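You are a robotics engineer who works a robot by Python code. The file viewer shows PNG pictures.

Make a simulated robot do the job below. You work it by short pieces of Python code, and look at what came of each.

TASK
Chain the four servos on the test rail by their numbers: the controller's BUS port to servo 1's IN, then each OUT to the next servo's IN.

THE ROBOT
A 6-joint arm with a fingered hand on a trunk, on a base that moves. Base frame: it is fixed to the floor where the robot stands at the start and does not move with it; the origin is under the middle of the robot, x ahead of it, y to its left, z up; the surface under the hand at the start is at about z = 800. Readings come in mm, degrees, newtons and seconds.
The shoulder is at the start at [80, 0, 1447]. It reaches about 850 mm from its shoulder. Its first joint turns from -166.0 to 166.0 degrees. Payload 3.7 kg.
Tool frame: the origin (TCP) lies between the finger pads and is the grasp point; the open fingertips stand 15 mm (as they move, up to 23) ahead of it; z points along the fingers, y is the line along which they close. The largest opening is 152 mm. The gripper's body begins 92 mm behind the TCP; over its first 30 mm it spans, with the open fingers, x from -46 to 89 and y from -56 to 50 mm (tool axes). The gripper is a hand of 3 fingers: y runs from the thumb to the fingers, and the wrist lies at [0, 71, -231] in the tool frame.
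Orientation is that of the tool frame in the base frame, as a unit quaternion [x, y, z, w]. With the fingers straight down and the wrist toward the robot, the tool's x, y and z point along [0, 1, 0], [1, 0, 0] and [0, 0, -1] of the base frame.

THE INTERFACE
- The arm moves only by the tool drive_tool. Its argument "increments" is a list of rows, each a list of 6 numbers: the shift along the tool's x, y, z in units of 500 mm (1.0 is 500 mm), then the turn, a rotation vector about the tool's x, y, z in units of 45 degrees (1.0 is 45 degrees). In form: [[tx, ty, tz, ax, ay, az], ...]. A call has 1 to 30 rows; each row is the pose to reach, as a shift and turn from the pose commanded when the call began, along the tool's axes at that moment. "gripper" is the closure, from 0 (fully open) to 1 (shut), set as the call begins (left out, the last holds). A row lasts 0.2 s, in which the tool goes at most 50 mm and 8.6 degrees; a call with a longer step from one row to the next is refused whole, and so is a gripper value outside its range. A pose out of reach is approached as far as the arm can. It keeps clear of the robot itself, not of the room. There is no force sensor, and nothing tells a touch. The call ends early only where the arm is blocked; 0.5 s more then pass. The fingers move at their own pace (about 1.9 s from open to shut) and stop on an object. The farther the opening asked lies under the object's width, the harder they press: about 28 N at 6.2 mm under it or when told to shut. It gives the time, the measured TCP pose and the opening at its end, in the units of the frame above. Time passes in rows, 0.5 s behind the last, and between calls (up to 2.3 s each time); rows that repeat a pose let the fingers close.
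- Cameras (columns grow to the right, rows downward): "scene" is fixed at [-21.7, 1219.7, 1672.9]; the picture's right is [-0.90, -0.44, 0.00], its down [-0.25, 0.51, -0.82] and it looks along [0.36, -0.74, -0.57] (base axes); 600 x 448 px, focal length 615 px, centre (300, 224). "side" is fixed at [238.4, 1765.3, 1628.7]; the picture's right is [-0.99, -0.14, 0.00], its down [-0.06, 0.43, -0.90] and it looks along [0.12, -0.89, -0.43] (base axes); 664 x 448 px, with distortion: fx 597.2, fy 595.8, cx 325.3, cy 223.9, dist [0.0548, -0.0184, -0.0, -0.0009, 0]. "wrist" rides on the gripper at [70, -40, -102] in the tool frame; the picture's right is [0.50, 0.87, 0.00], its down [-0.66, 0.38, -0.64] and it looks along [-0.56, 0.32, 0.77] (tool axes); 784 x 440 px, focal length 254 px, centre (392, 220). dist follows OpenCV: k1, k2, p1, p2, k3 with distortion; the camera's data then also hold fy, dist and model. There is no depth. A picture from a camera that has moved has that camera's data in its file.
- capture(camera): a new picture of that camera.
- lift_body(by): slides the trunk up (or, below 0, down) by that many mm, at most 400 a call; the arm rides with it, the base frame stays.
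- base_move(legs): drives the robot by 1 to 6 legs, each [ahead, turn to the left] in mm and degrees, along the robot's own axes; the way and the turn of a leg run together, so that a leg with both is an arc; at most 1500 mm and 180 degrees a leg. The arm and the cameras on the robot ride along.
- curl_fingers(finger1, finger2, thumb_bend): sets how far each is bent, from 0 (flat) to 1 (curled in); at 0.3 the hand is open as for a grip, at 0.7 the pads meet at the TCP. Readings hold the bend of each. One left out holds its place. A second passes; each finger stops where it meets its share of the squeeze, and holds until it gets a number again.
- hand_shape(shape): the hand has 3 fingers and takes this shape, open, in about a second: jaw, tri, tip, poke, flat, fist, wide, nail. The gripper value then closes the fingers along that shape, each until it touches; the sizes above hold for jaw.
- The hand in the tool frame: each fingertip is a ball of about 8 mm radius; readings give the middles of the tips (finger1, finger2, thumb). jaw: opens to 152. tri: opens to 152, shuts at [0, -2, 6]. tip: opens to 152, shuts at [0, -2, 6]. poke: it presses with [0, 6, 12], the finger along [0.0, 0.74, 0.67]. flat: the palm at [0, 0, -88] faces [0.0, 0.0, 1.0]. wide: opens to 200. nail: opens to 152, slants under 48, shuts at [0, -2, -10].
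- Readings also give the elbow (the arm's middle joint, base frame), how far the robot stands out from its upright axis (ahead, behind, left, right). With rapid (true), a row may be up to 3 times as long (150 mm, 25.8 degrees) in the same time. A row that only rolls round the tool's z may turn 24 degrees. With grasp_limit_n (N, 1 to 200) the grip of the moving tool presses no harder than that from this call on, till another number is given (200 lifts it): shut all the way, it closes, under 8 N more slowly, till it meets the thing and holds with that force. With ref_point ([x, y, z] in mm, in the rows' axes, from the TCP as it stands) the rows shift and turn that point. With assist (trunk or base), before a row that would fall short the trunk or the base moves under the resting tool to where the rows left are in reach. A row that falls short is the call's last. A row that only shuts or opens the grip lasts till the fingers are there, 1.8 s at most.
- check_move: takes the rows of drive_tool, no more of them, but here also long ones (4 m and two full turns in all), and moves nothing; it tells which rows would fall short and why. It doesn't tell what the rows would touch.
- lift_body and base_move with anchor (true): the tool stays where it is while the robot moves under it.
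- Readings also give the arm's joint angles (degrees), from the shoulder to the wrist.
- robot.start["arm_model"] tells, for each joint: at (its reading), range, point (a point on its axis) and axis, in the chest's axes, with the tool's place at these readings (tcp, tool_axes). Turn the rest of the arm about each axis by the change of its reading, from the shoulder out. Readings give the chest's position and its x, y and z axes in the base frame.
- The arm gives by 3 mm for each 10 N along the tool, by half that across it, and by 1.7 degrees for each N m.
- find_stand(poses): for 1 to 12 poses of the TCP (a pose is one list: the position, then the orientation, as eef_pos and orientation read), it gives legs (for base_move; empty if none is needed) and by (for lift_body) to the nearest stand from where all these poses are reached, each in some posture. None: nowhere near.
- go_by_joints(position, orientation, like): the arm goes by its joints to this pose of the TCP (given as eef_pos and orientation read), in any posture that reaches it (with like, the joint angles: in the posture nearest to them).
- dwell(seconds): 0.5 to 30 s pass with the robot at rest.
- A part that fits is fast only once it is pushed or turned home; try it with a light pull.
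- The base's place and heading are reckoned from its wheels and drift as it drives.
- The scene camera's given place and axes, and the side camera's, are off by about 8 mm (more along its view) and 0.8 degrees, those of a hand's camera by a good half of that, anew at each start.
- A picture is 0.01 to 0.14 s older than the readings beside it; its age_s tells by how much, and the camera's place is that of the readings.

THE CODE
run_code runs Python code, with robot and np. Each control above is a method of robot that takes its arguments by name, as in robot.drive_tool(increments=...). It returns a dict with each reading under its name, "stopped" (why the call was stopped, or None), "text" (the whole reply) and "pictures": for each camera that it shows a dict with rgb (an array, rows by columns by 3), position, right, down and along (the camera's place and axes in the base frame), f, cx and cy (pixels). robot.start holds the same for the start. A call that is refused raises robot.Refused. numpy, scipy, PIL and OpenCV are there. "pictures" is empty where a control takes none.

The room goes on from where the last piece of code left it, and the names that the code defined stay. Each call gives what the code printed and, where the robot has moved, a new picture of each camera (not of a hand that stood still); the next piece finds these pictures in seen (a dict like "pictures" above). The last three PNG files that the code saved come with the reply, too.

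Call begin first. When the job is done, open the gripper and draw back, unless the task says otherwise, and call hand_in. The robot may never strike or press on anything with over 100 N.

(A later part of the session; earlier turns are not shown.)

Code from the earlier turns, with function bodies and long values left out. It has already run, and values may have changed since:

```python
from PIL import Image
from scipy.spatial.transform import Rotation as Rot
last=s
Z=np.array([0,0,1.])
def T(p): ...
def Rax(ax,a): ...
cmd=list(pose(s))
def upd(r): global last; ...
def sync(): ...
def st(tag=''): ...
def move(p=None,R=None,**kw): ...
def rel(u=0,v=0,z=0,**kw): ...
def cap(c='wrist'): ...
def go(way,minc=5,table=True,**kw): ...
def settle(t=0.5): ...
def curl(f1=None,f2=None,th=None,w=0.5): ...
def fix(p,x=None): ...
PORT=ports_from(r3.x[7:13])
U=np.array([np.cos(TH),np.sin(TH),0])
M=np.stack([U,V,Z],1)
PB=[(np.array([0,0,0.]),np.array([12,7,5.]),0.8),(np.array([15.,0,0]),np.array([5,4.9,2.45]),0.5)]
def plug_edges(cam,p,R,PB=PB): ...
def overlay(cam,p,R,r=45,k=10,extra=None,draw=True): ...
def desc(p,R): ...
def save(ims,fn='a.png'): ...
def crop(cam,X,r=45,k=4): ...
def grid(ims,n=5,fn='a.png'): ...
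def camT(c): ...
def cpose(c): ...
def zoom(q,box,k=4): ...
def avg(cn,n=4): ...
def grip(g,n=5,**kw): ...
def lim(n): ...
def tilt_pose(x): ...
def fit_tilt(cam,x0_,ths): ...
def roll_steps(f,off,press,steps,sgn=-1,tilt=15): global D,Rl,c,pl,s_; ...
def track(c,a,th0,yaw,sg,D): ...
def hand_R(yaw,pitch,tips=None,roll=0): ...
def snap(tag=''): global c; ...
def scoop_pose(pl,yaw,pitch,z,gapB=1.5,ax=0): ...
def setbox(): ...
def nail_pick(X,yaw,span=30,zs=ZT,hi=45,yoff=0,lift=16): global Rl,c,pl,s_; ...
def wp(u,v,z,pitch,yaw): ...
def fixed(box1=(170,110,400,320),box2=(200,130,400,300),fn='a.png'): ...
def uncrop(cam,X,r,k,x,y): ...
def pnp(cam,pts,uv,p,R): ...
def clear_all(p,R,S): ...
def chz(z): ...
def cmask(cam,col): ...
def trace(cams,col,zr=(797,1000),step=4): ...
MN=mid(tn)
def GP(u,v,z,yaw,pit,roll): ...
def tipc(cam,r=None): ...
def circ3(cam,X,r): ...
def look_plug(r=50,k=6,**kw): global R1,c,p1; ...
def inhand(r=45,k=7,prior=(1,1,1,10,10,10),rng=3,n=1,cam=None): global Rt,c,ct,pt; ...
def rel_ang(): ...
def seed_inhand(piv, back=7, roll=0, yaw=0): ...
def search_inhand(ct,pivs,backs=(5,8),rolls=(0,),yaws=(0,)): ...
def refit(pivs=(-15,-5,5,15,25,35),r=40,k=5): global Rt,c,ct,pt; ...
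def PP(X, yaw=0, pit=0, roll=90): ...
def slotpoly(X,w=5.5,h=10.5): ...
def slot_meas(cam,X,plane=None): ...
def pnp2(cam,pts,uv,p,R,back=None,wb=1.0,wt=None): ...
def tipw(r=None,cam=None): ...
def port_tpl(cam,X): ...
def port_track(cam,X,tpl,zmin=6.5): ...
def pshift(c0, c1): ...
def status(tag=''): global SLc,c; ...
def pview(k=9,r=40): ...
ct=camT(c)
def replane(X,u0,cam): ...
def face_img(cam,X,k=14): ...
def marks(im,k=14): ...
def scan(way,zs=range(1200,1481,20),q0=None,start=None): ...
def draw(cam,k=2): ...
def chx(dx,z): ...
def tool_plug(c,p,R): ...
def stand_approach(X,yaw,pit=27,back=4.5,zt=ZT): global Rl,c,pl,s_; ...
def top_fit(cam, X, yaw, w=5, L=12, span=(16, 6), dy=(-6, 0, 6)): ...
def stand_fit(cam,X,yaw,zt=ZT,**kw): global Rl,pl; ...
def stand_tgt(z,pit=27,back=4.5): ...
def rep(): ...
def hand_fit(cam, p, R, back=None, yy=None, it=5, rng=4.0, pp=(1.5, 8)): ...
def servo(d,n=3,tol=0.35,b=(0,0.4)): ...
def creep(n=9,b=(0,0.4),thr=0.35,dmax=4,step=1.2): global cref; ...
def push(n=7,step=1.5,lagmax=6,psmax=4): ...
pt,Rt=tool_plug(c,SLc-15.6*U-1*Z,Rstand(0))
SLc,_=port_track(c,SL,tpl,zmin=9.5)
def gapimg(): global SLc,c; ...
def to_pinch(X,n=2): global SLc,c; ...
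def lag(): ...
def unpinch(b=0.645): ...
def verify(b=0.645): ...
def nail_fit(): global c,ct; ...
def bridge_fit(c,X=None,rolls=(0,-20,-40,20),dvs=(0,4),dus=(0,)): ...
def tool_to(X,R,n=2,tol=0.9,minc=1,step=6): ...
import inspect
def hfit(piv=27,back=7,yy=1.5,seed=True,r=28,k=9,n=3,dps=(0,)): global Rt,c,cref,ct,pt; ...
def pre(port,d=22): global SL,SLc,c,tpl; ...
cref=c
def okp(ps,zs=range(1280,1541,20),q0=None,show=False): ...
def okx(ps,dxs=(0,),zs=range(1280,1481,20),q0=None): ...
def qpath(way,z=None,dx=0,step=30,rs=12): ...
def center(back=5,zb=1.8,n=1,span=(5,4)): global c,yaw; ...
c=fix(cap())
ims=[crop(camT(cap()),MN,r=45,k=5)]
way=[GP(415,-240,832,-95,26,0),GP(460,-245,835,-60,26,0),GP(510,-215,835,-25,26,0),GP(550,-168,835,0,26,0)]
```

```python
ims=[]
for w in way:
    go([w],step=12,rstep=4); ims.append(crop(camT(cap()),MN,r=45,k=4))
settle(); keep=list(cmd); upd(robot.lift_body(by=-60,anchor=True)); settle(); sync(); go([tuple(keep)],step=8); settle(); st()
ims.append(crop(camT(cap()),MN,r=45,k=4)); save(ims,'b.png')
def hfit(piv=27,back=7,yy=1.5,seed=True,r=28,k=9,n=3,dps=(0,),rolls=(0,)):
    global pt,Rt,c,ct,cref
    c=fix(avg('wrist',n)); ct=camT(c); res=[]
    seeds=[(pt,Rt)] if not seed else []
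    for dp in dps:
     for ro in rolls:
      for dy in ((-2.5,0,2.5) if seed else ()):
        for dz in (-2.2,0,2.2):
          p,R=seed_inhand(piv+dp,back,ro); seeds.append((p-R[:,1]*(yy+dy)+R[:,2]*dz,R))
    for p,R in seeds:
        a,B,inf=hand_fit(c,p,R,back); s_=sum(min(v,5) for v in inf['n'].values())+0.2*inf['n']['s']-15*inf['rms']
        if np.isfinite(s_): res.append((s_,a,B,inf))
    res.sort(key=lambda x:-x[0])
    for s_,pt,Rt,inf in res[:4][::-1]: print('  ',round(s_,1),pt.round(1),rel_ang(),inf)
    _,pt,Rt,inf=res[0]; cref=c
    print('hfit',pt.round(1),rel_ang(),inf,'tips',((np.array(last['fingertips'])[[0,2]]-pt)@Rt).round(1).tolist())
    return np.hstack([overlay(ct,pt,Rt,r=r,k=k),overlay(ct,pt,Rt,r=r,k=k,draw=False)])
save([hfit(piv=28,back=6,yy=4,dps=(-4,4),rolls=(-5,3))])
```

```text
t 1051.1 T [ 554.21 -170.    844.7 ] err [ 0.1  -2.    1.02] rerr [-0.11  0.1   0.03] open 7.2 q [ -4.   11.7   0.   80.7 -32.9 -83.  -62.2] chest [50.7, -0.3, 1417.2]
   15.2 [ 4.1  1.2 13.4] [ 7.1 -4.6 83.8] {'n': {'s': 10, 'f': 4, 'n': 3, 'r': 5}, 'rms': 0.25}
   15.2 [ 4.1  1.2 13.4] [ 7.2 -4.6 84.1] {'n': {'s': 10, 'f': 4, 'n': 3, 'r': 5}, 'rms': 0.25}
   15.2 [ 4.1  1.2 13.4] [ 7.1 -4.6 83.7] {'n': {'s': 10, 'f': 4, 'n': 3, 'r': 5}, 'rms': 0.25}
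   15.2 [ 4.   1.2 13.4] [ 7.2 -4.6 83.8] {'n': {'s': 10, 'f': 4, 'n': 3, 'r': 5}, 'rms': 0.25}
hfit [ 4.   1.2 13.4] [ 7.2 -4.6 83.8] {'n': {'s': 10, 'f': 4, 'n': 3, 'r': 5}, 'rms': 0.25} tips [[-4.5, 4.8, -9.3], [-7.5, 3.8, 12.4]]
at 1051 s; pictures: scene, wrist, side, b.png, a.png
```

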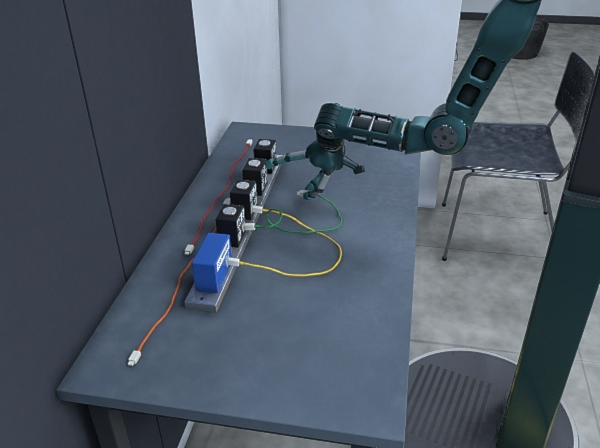

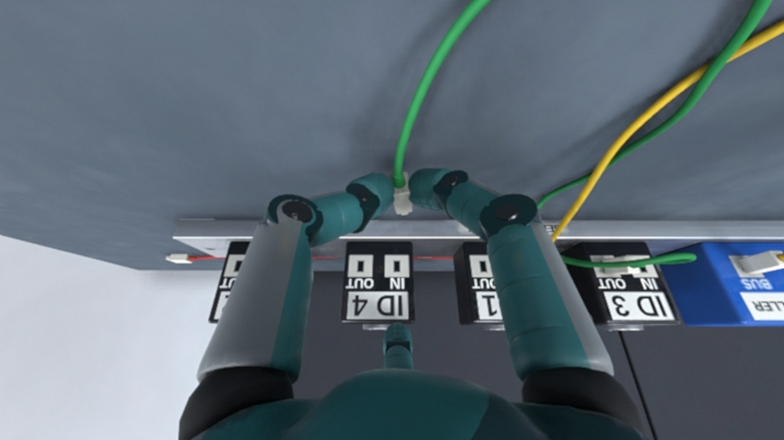

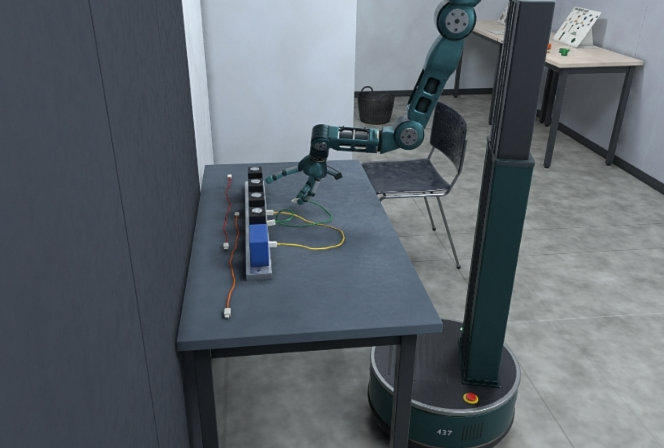

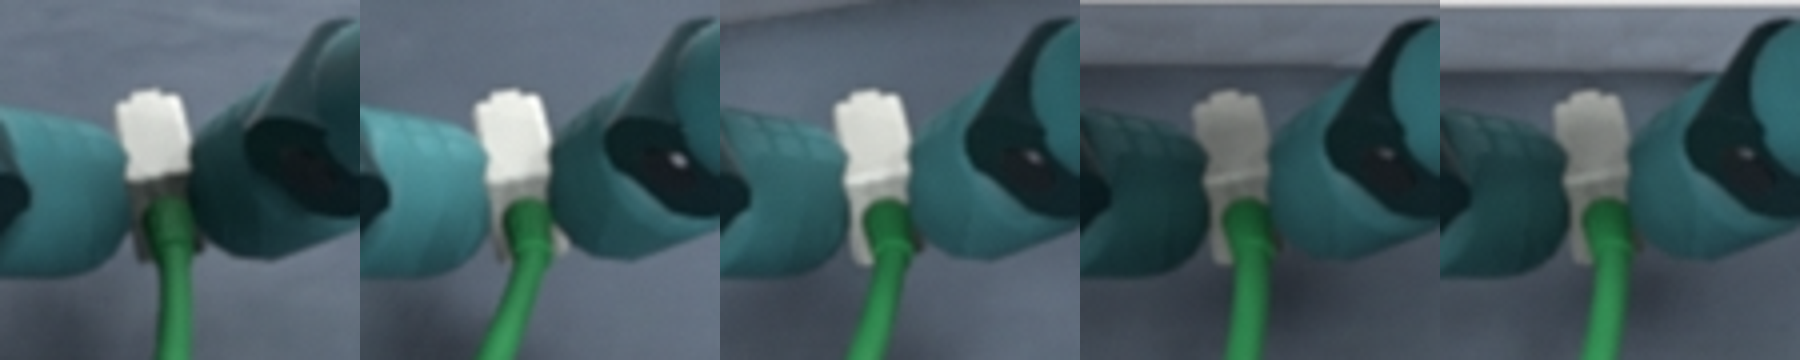

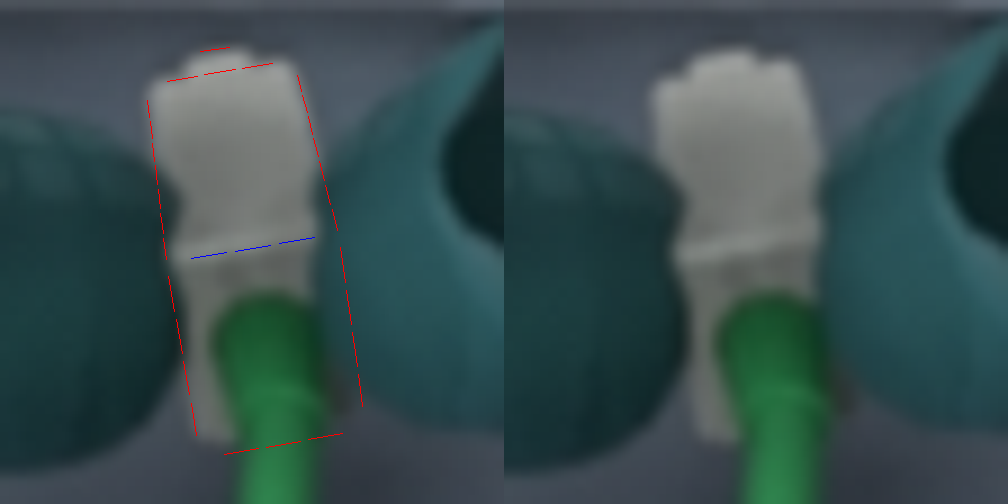

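```python
go([PP(PORT['4in']-70*U+10*Z)],minc=4,step=10); pre('4in'); print('pshift',pshift(cref,c)); i0=pview(k=7)
servo(10,1); servo(5,3); save([i0,pview(k=7)])
```

```text
slot [ 667.81 -166.99  844.78] tip [ 643.72 -167.67  845.14] [-3.2, 25.9, 0.0, 63.1, -26.9, -84.3, -55.5]
pshift [ 0.05 -0.19]
servo 10 tip-slot [-24.08  -0.67   0.37] q 0.06 slot [ 667.8 -167.   844.8] lag [-0.8  0.1  0.1] pshift [ 0.04 -0.18]
servo 5 tip-slot [-9.58 -0.97  1.57] q 0.14 slot [ 667.8 -168.2  845.3] lag [-0.4 -2.1  1.8] pshift [0.21 0.2 ]
servo 5 tip-slot [-5.37 -0.19 -0.63] q 0.16 slot [ 667.8 -167.2  845. ] lag [-0.7 -1.2  0.4] pshift [0.19 0.1 ]
servo 5 tip-slot [-5.65 -0.28  0.71] q 0.16 slot [ 667.8 -168.9  845.3] lag [-1.4 -3.   1.1] pshift [0.17 0.08]
at 1059 s; pictures: scene, wrist, side, a.png
```

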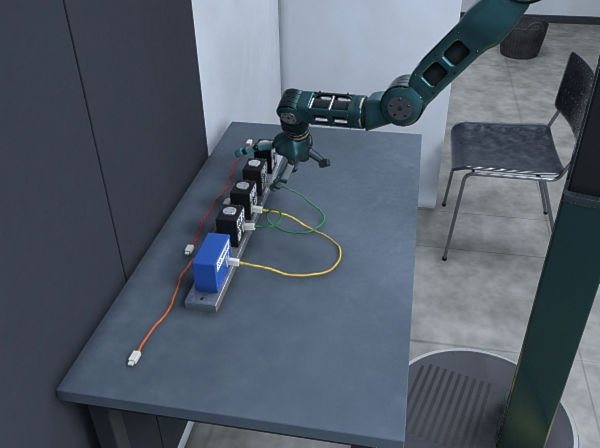

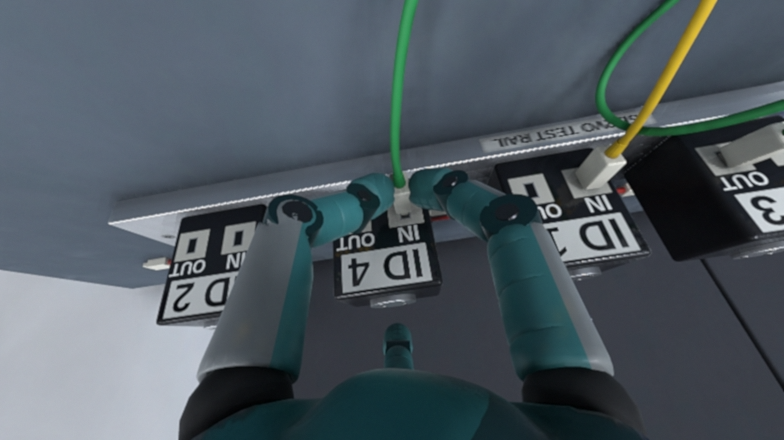

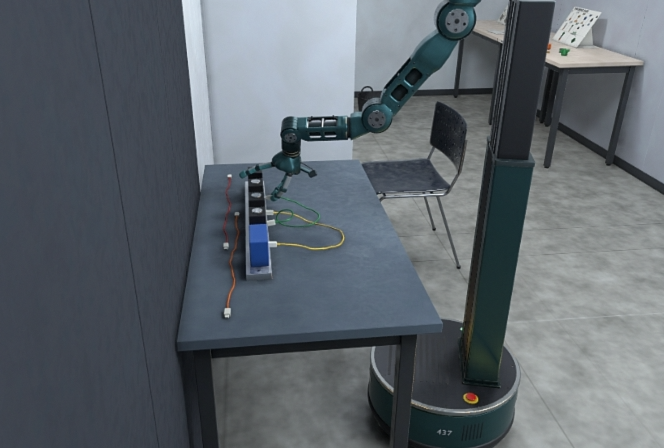

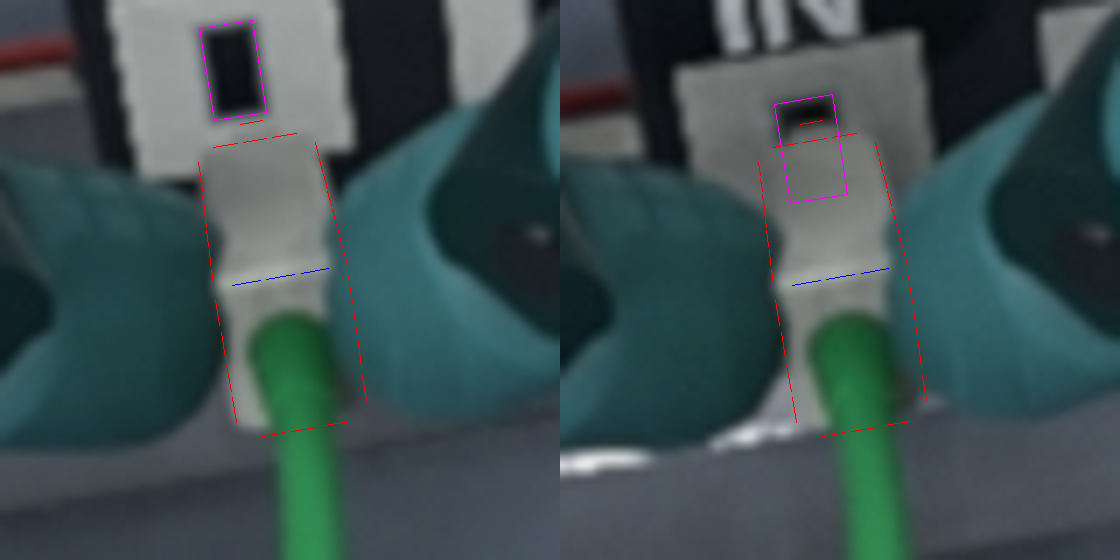

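```python
ims=creep(n=9,thr=0.5); grid([np.array(Image.fromarray(i).resize((300,300))) for i in ims],5); Image.fromarray(pview()).save('b.png')
```

```text
tip-slot [-3.84 -0.1   0.32] q 0.17 slot [ 667.8 -167.1  844.6] lag [-0.2 -1.3  0.3] pshift [0.14 0.11]
step 0 tip-slot [-3.5   1.21  0.54] q 0.18 slot [ 667.8 -167.7  845.4] lag [-1.1 -0.7  1.2] pshift [-0.04 -0.11]
step 1 tip-slot [-2.66  0.21  0.84] q 0.21 slot [ 667.8 -167.9  844.9] lag [-1.5 -1.2  1.1] pshift [-0.11 -0.29]
step 2 tip-slot [-1.26  0.36  0.33] q 0.2 slot [ 667.8 -167.9  844.6] lag [-1.2 -0.9  0.6] pshift [-0.11 -0.28]
step 3 tip-slot [-1.19 -0.65  0.04] q 0.21 slot [ 667.8 -169.1  844.9] lag [-2.4 -2.8  0.6] pshift [-0.01 -0.39]
step 4 tip-slot [-0.61 -0.47  0.29] q 0.22 slot [ 667.8 -169.1  844.9] lag [-3.  -3.   0.6] pshift [ 0.01 -0.34]
step 5 tip-slot [ 0.59 -0.1   0.48] q 0.21 slot [ 667.8 -168.4  845.8] lag [-3.  -2.3  1.6] pshift [ 0.08 -0.13]
step 6 tip-slot [ 0.83 -0.14  0.1 ] q 0.23 slot [ 667.8 -168.4  845.2] lag [-3.9 -2.3  0.7] pshift [ 0.19 -0.45]
step 7 tip-slot [1.01 0.14 0.2 ] q 0.23 slot [ 667.8 -168.3  845.2] lag [-5.  -2.1  0.7] pshift [ 0.2  -0.41]
step 8 tip-slot [ 7.39  0.15 -0.15] q 0.33 slot [ 667.8 -168.3  845.3] lag [ 0.2 -2.1  0.2] pshift [-6.91  3.73]
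at 1067 s; pictures: scene, wrist, side, a.png, b.png
```

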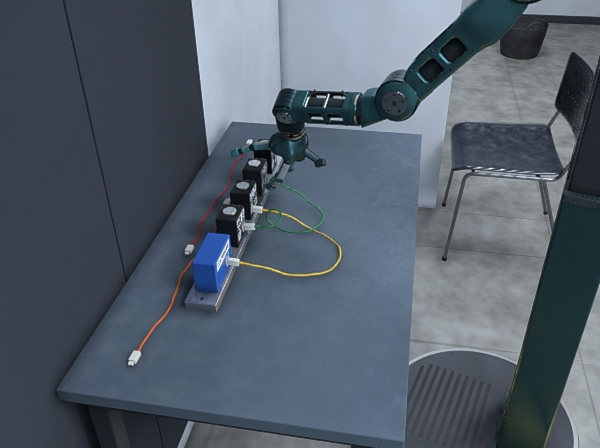

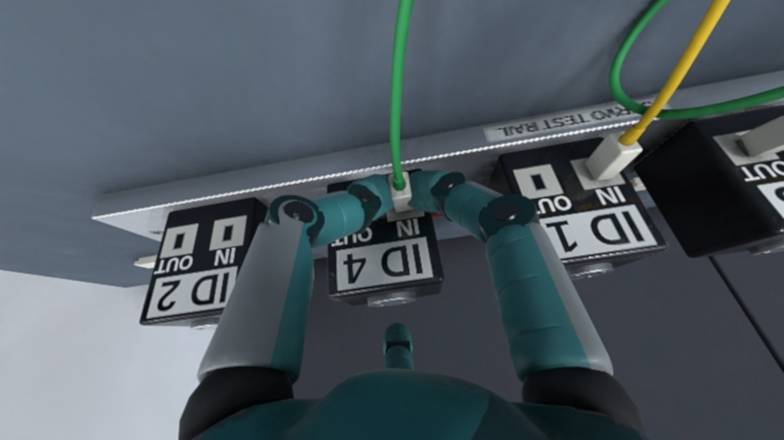

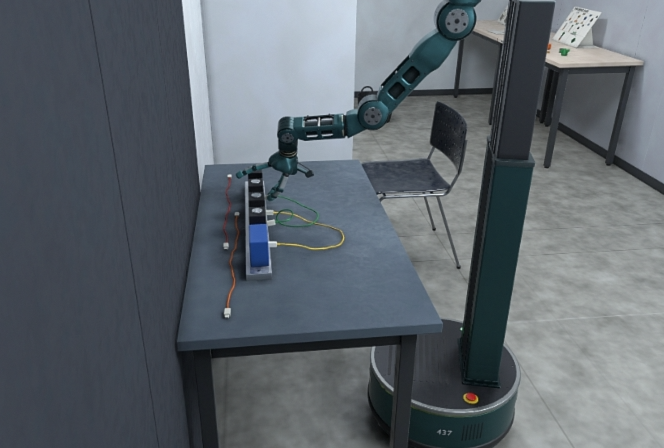

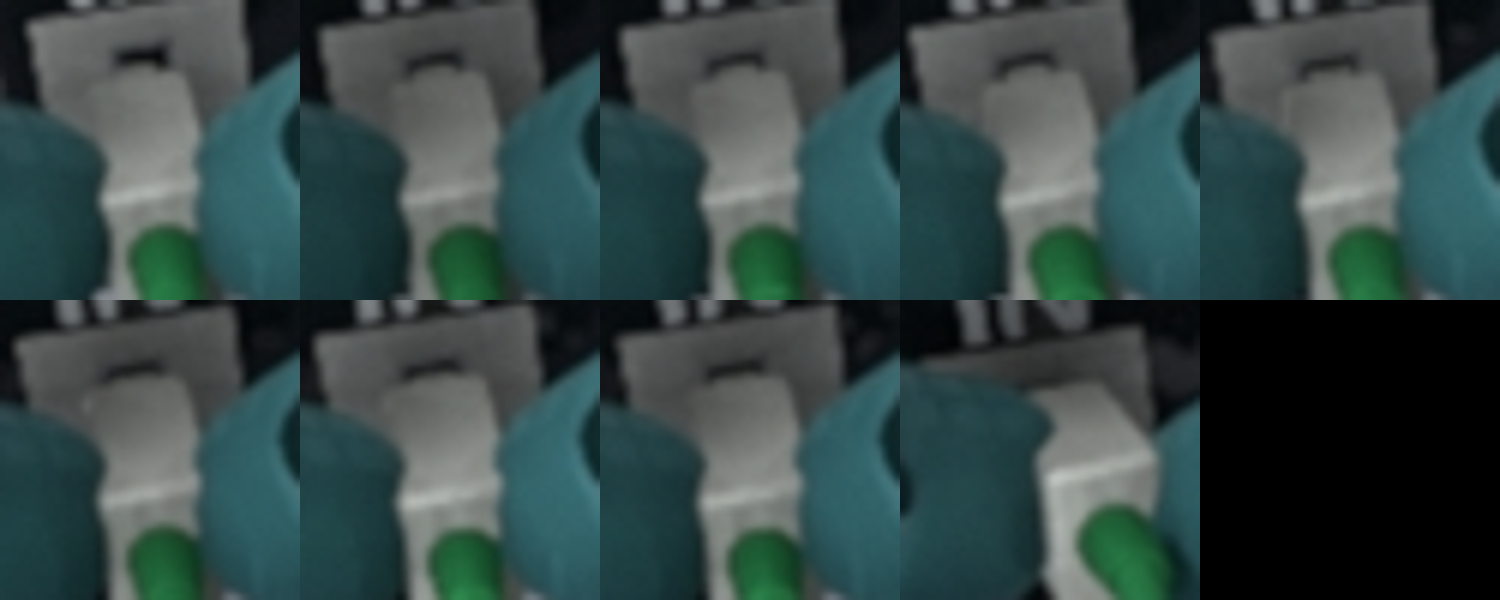

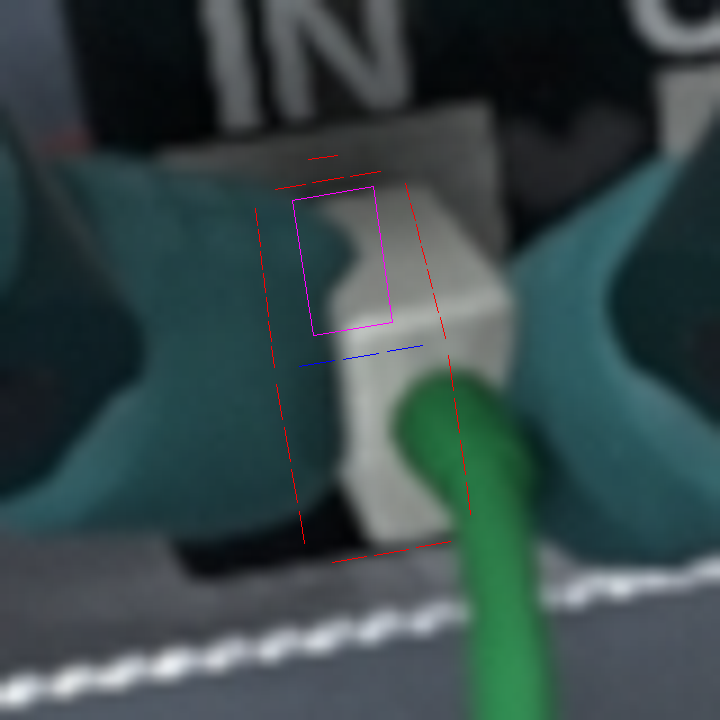

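```python
c=fix(avg('wrist',6)); print(last['fingertips'],last['bend'],last['opening'])
im=crop(c,SLc-8*U,r=32,k=14); im=(255*(im/255.)**0.7).astype(np.uint8); Image.fromarray(im).save('a.png'); 
a=zoom(avg('scene',6),(250,160,310,205),12); b=zoom(avg('side',6),(245,165,305,210),12); save([a,b],'b.png')
```

```text
[[9.3, 5.1, 6.8], [-98.5, 56.3, -11.3], [-0.3, -14.0, 6.6]] [0.69, 0.05, 0.68] 5.3
at 1067 s; pictures: a.png, b.png
```

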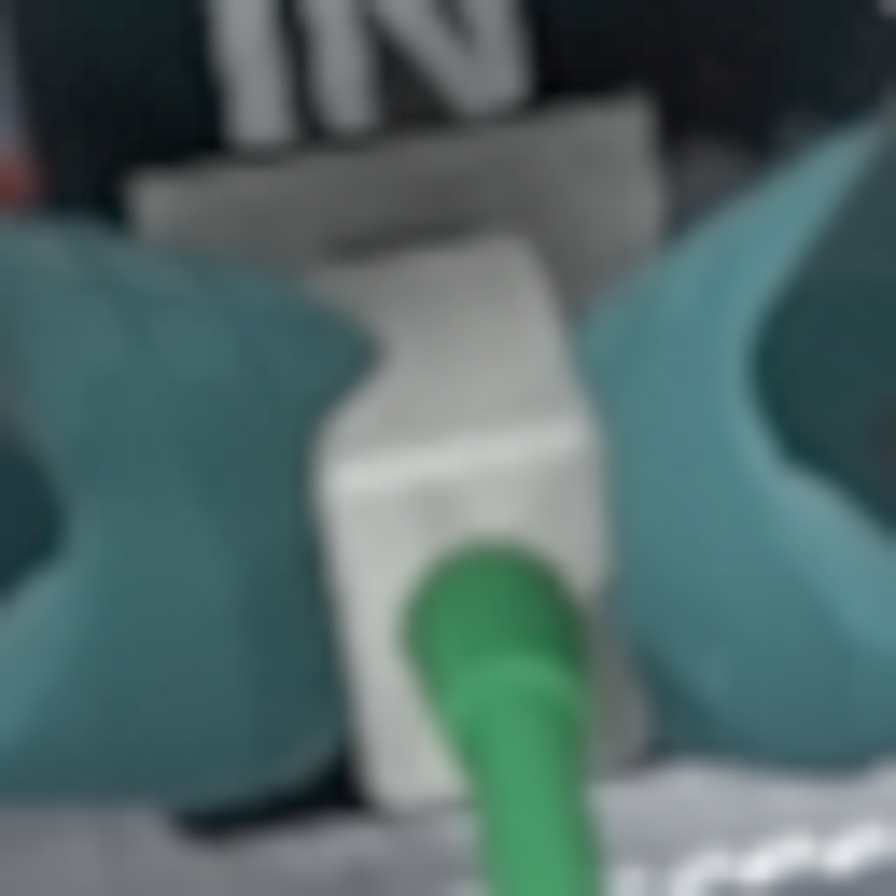

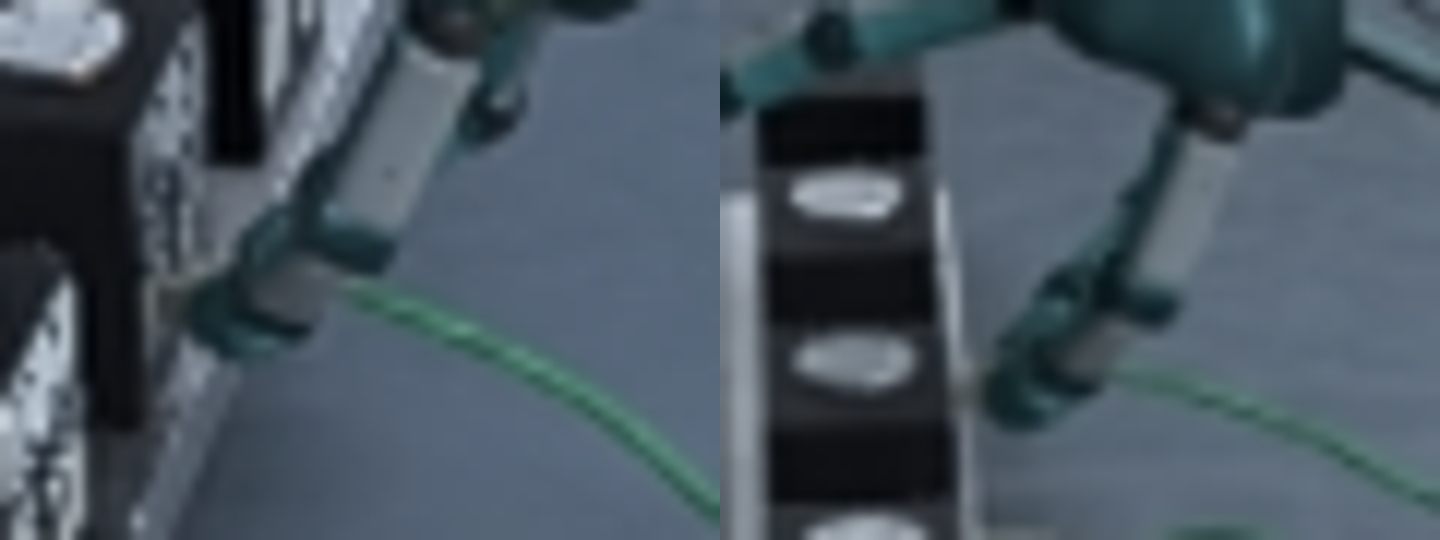

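```python
X=SLc-8*U; uv=[uncrop(c,X,32,14,*q) for q in ((527,236),(318,474),(600,424),(376,815),(652,762),(308,268))]
pts=[(11.7,6.85,4.85),(-11.8,6.8,-4.85),(-11.8,6.8,4.85),(-11.8,-6.8,-4.85),(-11.8,-6.8,4.85),(11.7,6.85,-4.85)]
a,B=pnp2(camT(c),pts,uv,pt,Rt,wt=[1,1,1,1,0.5,0.4]); ph,Rh=cpose(c); pw,Rw=Rh@a+ph,Rh@B
print(desc(pw,Rw),'tip-slot',T(pw+Rw[:,0]*20-SLc),'tips',((np.array(last['fingertips'])[[0,2]]-a)@B).round(1))
Image.fromarray(overlay(c,pw,Rw,r=32,k=12,extra=[slotpoly(SLc)])).save('a.png')
```

```text
res [-0.1  0.1 -0.4  0.3  0.4 -0.1 -0.3 -0.2  0.3 -0.4  0.3 -0.1]
(array([ 650.43, -168.61,  847.42]), array([ 0.31, -8.63, 90.18])) tip-slot [ 2.4  -0.16 -0.86] tips [[-0.4  3.2 -6.5]
 [-3.9 -0.  14.4]]
at 1067 s; pictures: a.png
```

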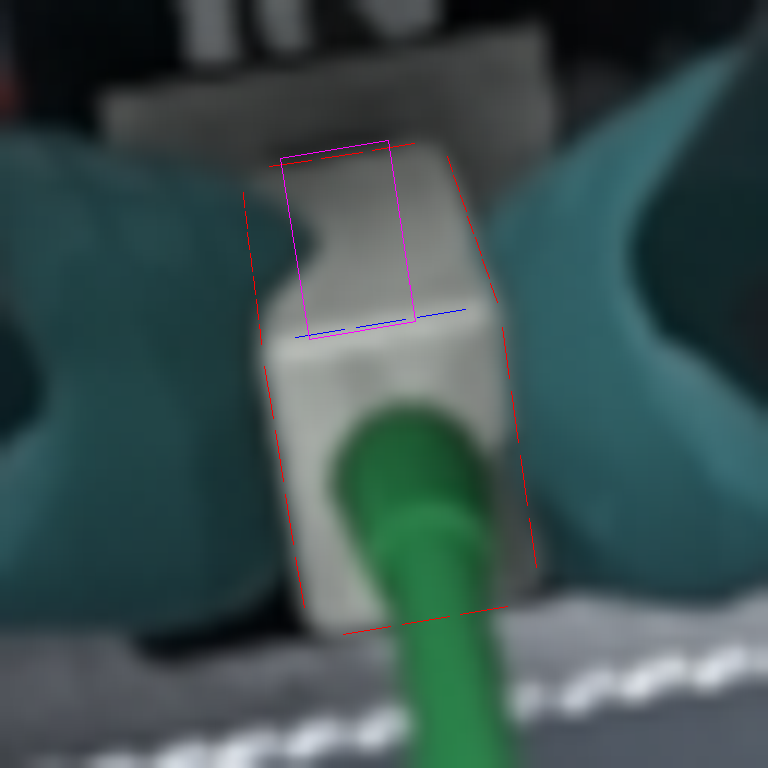

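```python
pt,Rt=a,B; cref=c; ims=[gapimg()]
rel(0,0,-1.3,hold=2); status('dn'); ims.append(gapimg())
rel(0.8,0,-1.0,hold=2); status('dn'); ims.append(gapimg())
rel(1.2,0,0,hold=2); status('in'); ims.append(gapimg()); save(ims); Image.fromarray(pview(r=32,k=10)).save('b.png'); print(last['fingertips'],last['opening'])
```

```text
dn tip-slot [ 1.68 -1.01 -1.65] q 0.28 slot [ 667.8 -167.6  844.9] lag [-0.7 -2.2  0.5] pshift [-0.61 -0.83]
dn tip-slot [ 2.61  0.33 -2.68] q 0.27 slot [ 667.8 -167.1  845.2] lag [-0.6 -0.4  0.7] pshift [-1.07 -2.51]
in tip-slot [ 4.2   0.67 -2.85] q 0.28 slot [ 667.8 -167.6  844.8] lag [-0.2 -0.6  0.1] pshift [-2.77 -4.35]
[[8.7, 4.8, 6.0], [-98.5, 56.3, -11.3], [-0.2, -13.3, 6.0]] 5.5
at 1071 s; pictures: scene, wrist, side, a.png, b.png
```

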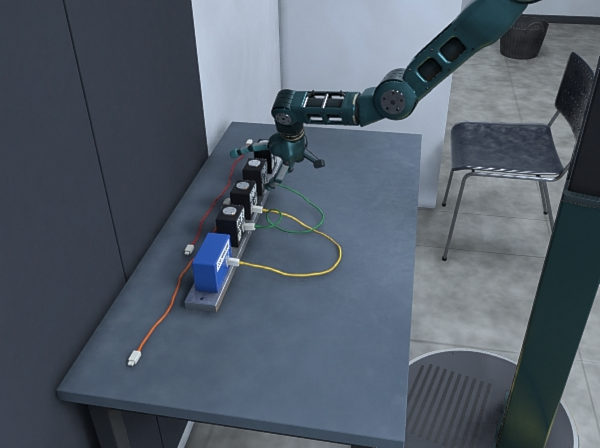

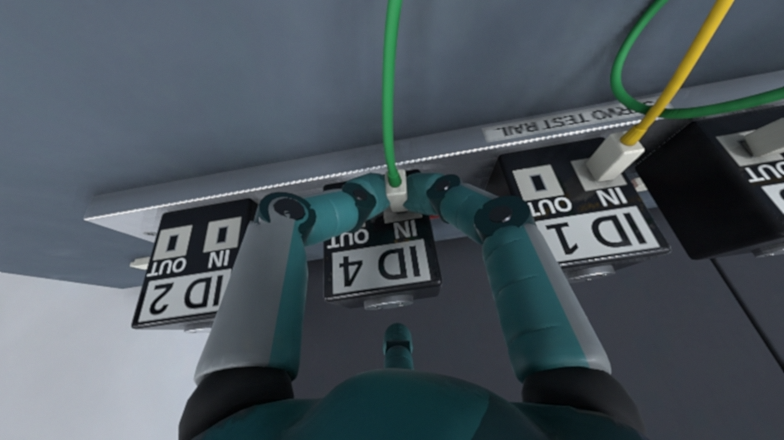

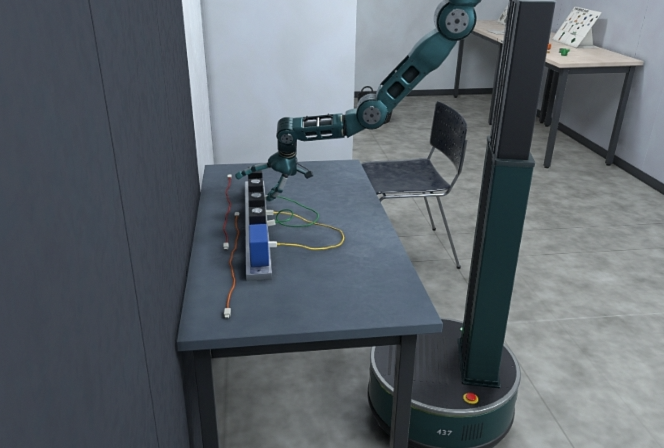

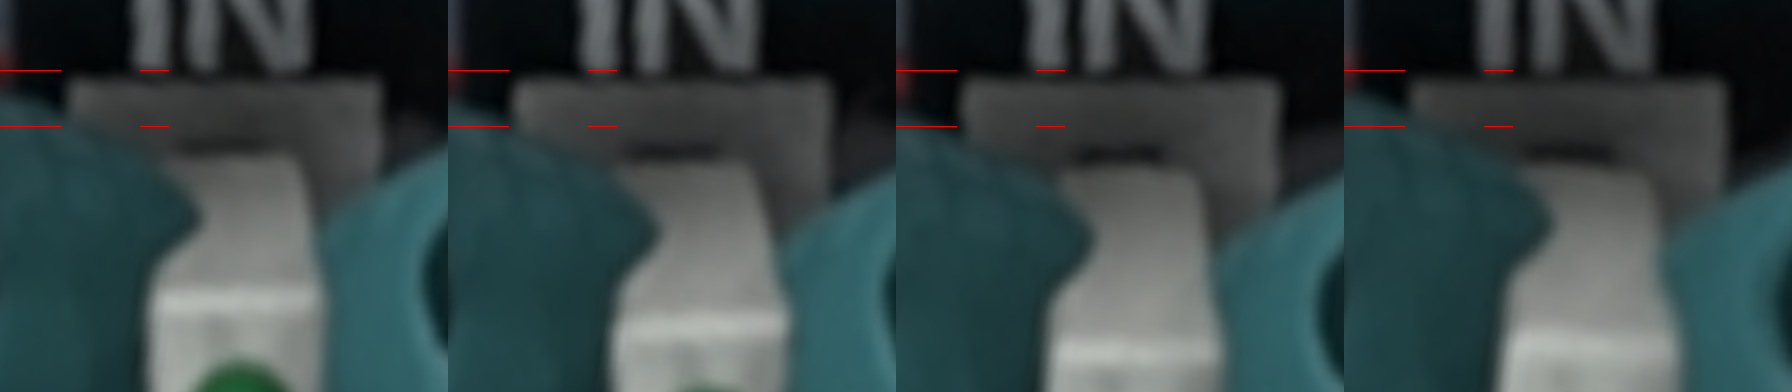

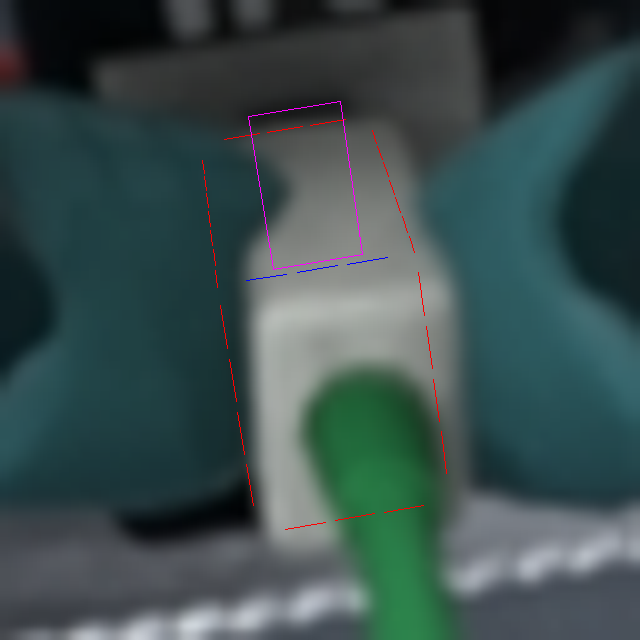

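```python
c=fix(avg('wrist',6)); X=SLc-10*U
im=crop(c,X,r=32,k=14); im=(255*(im/255.)**0.7).astype(np.uint8); Image.fromarray(im).save('a.png')
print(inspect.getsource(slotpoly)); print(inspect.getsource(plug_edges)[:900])
```

```text
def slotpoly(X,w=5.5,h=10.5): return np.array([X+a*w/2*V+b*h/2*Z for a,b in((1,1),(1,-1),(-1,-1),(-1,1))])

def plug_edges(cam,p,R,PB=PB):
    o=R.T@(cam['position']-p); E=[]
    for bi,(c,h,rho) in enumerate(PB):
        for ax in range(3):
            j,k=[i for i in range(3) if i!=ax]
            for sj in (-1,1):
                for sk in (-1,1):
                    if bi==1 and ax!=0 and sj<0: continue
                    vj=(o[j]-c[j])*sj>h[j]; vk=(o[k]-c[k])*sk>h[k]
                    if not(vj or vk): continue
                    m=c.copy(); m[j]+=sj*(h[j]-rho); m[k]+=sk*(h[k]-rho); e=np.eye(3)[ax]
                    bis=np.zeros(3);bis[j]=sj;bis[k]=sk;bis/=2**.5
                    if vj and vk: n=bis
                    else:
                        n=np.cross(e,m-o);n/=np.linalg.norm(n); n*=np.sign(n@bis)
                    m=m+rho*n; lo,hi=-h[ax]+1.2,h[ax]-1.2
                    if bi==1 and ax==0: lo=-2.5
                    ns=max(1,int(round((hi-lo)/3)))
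at 1071 s; pictures: a.png
```

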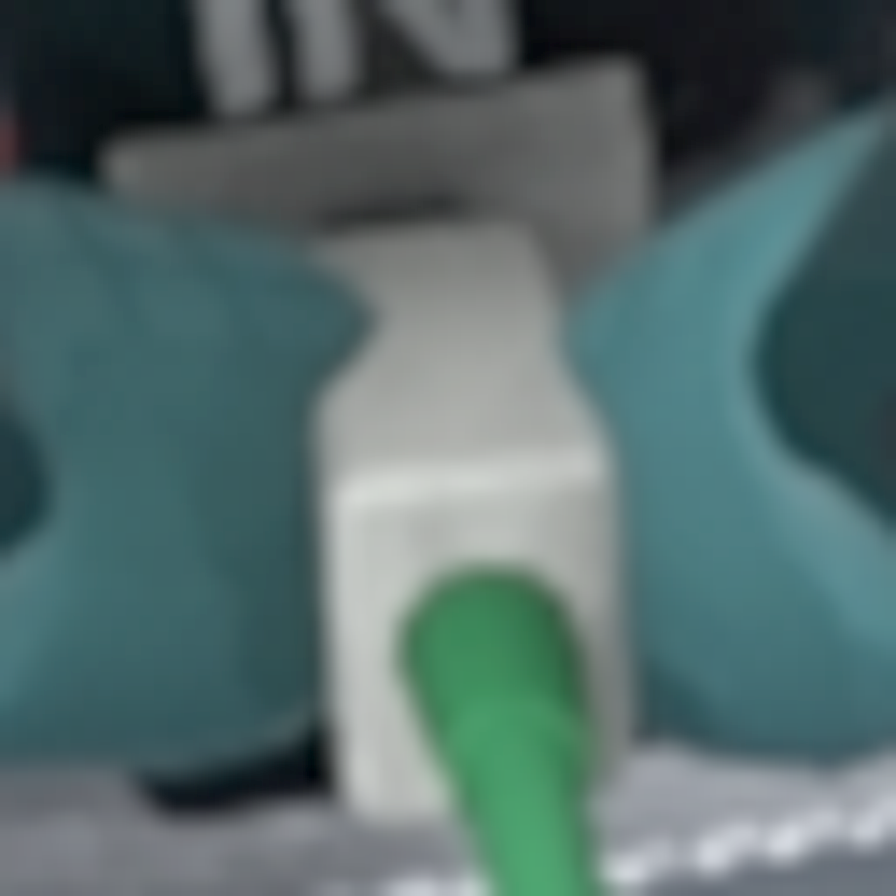

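```python
uv=[uncrop(c,X,32,14,*q) for q in ((532,222),(320,492),(614,458),(342,818),(640,782),(305,238))]
a,B=pnp2(camT(c),pts,uv,pt,Rt,wt=[1,1,1,1,0.3,0.4]); ph,Rh=cpose(c); pw,Rw=Rh@a+ph,Rh@B
print(desc(pw,Rw),'tip-slot',T(pw+Rw[:,0]*20-SLc),'tips',((np.array(last['fingertips'])[[0,2]]-a)@B).round(1)); print(PB)
print('tips-slot',[T(ph+Rh@np.array(last['fingertips'][i])-SLc).round(1) for i in (0,2)])
Image.fromarray(overlay(c,pw,Rw,r=32,k=12,extra=[slotpoly(SLc)])).save('a.png')
```

```text
res [-0.1  0.2 -0.5  0.7  0.7 -0.3 -0.4 -0.4  0.6 -0.4  0.2  0.1]
(array([ 650.66, -167.42,  846.16]), array([-0.57, -4.23, 95.51])) tip-slot [2.8  0.21 0.08] tips [[ 0.9  3.4 -7.2]
 [-2.4  2.1 12.7]]
[(array([0., 0., 0.]), array([12.,  7.,  5.]), 0.8), (array([15.,  0.,  0.]), array([5.  , 4.9 , 2.45]), 0.5)]
tips-slot [array([-15.8,   7.2,   5.5]), array([-19.6, -12.4,   2.6])]
at 1071 s; pictures: a.png
```

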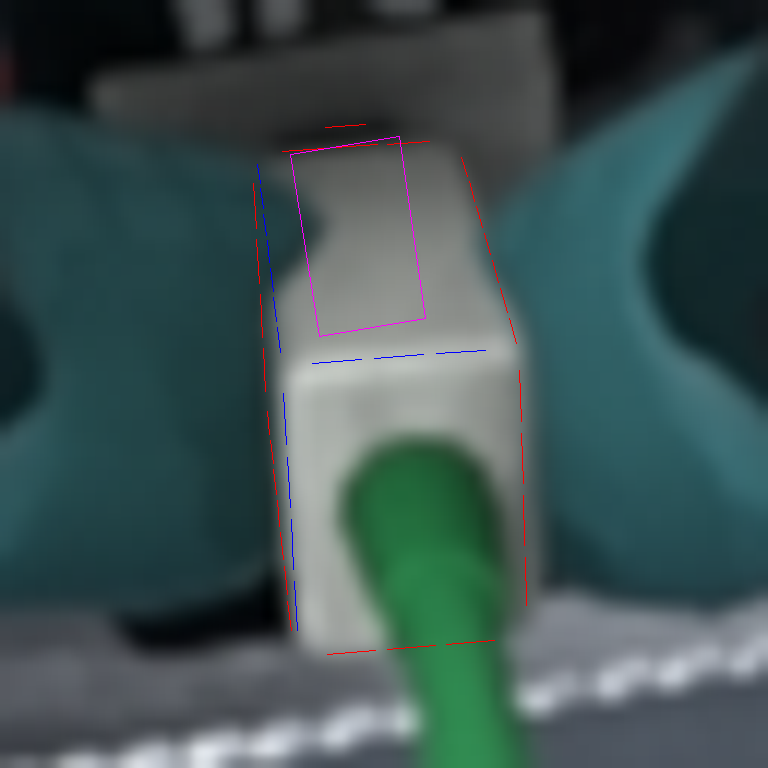

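```python
pt,Rt=a,B; cref=c; ims=[gapimg()]
def turn_about(X,dR,n=3,hold=1):
    rv=Rot.from_matrix(dR).as_rotvec()
    for i in range(n):
        r_=Rot.from_rotvec(rv/n).as_matrix(); move(X+r_@(cmd[0]-X),r_@cmd[1],hold=hold if i==n-1 else 0)
Rw0=M@Rax([1,0,0],90); dR=Rw0@Rw.T; print(np.degrees(Rot.from_matrix(dR).as_rotvec()))
turn_about(pw+Rw[:,0]*18,dR,n=2,hold=2); status('sq'); ims.append(gapimg()); print(last['fingertips'],last['opening'])
rel(1.0,0,0,hold=2); status('in'); ims.append(gapimg()); save(ims); Image.fromarray(pview(r=32,k=10)).save('b.png'); print(last['fingertips'],last['opening'])
```

```text
[-4.2  -5.53  0.77]
sq tip-slot [ 1.73 -1.63 -1.27] q 0.23 slot [ 667.8 -167.6  844.4] lag [-1.7 -1.4 -0.6] pshift [ 0.52 -6.26]
[[9.3, 5.0, 7.1], [-98.5, 56.3, -11.3], [-0.4, -11.8, 7.5]] 4.6
in tip-slot [ 1.73 -1.62 -1.18] q 0.23 slot [ 667.8 -167.7  844.4] lag [-2.7 -1.4 -0.5] pshift [ 0.48 -5.91]
[[9.3, 5.0, 7.1], [-98.5, 56.3, -11.3], [-0.4, -11.8, 7.5]] 4.6
at 1075 s; pictures: scene, wrist, side, a.png, b.png
```

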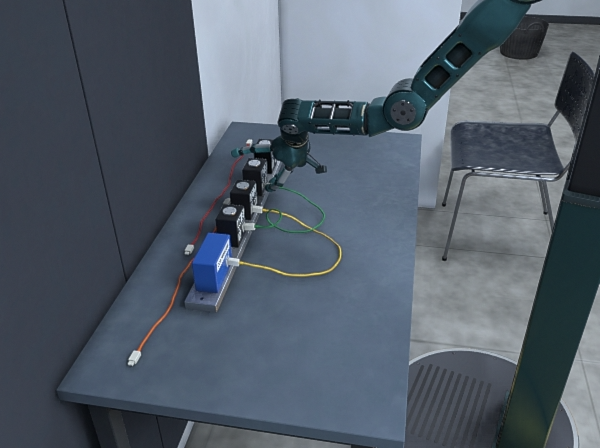

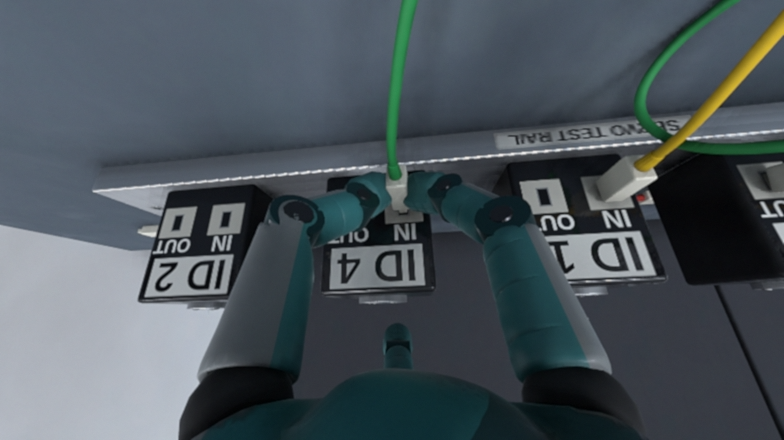

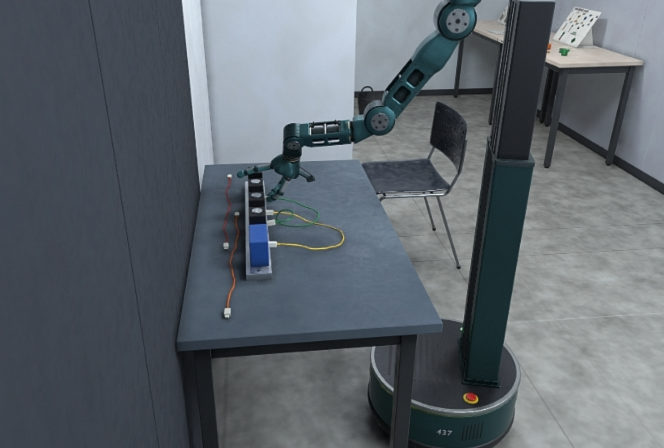

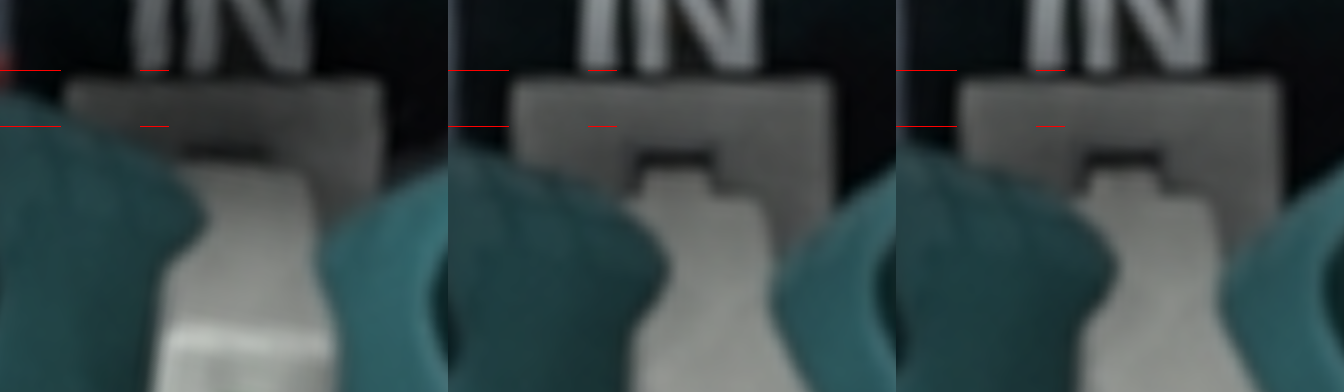

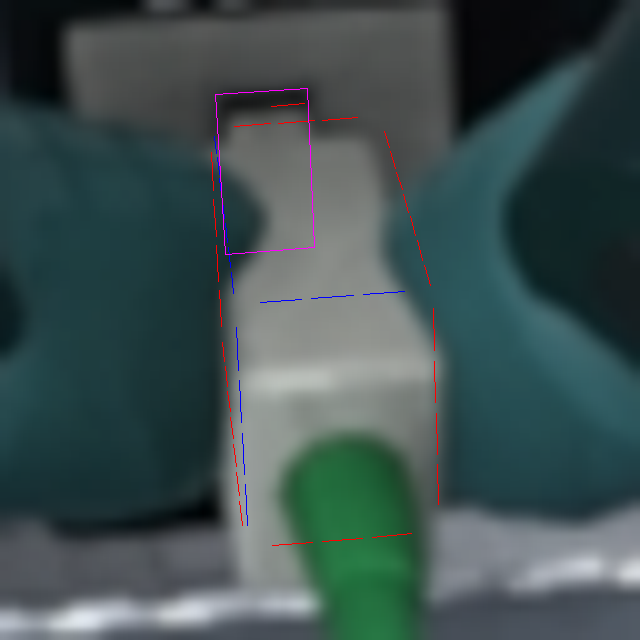

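```python
cref=c; rel(-2.6,0,0,hold=2); status('back'); ims=[gapimg()]; print(last['fingertips'],last['opening'])
rel(0,0,0.9,hold=2); status('up'); ims.append(gapimg()); save(ims)
c=fix(avg('wrist',6)); X=SLc-10*U
im=crop(c,X,r=32,k=14); im=(255*(im/255.)**0.7).astype(np.uint8); Image.fromarray(im).save('b.png')
```

```text
back tip-slot [ 0.82 -1.69 -1.28] q 0.21 slot [ 667.8 -167.3  845.5] lag [-1.  -1.2  0.5] pshift [0.   0.09]
[[9.3, 5.0, 7.1], [-98.5, 56.3, -11.3], [-0.4, -11.8, 7.5]] 4.6
up tip-slot [ 1.   -1.59 -0.28] q 0.22 slot [ 667.8 -168.1  844.7] lag [-0.8 -1.8 -0.2] pshift [-0.22  0.33]
at 1076 s; pictures: scene, wrist, side, a.png, b.png
```

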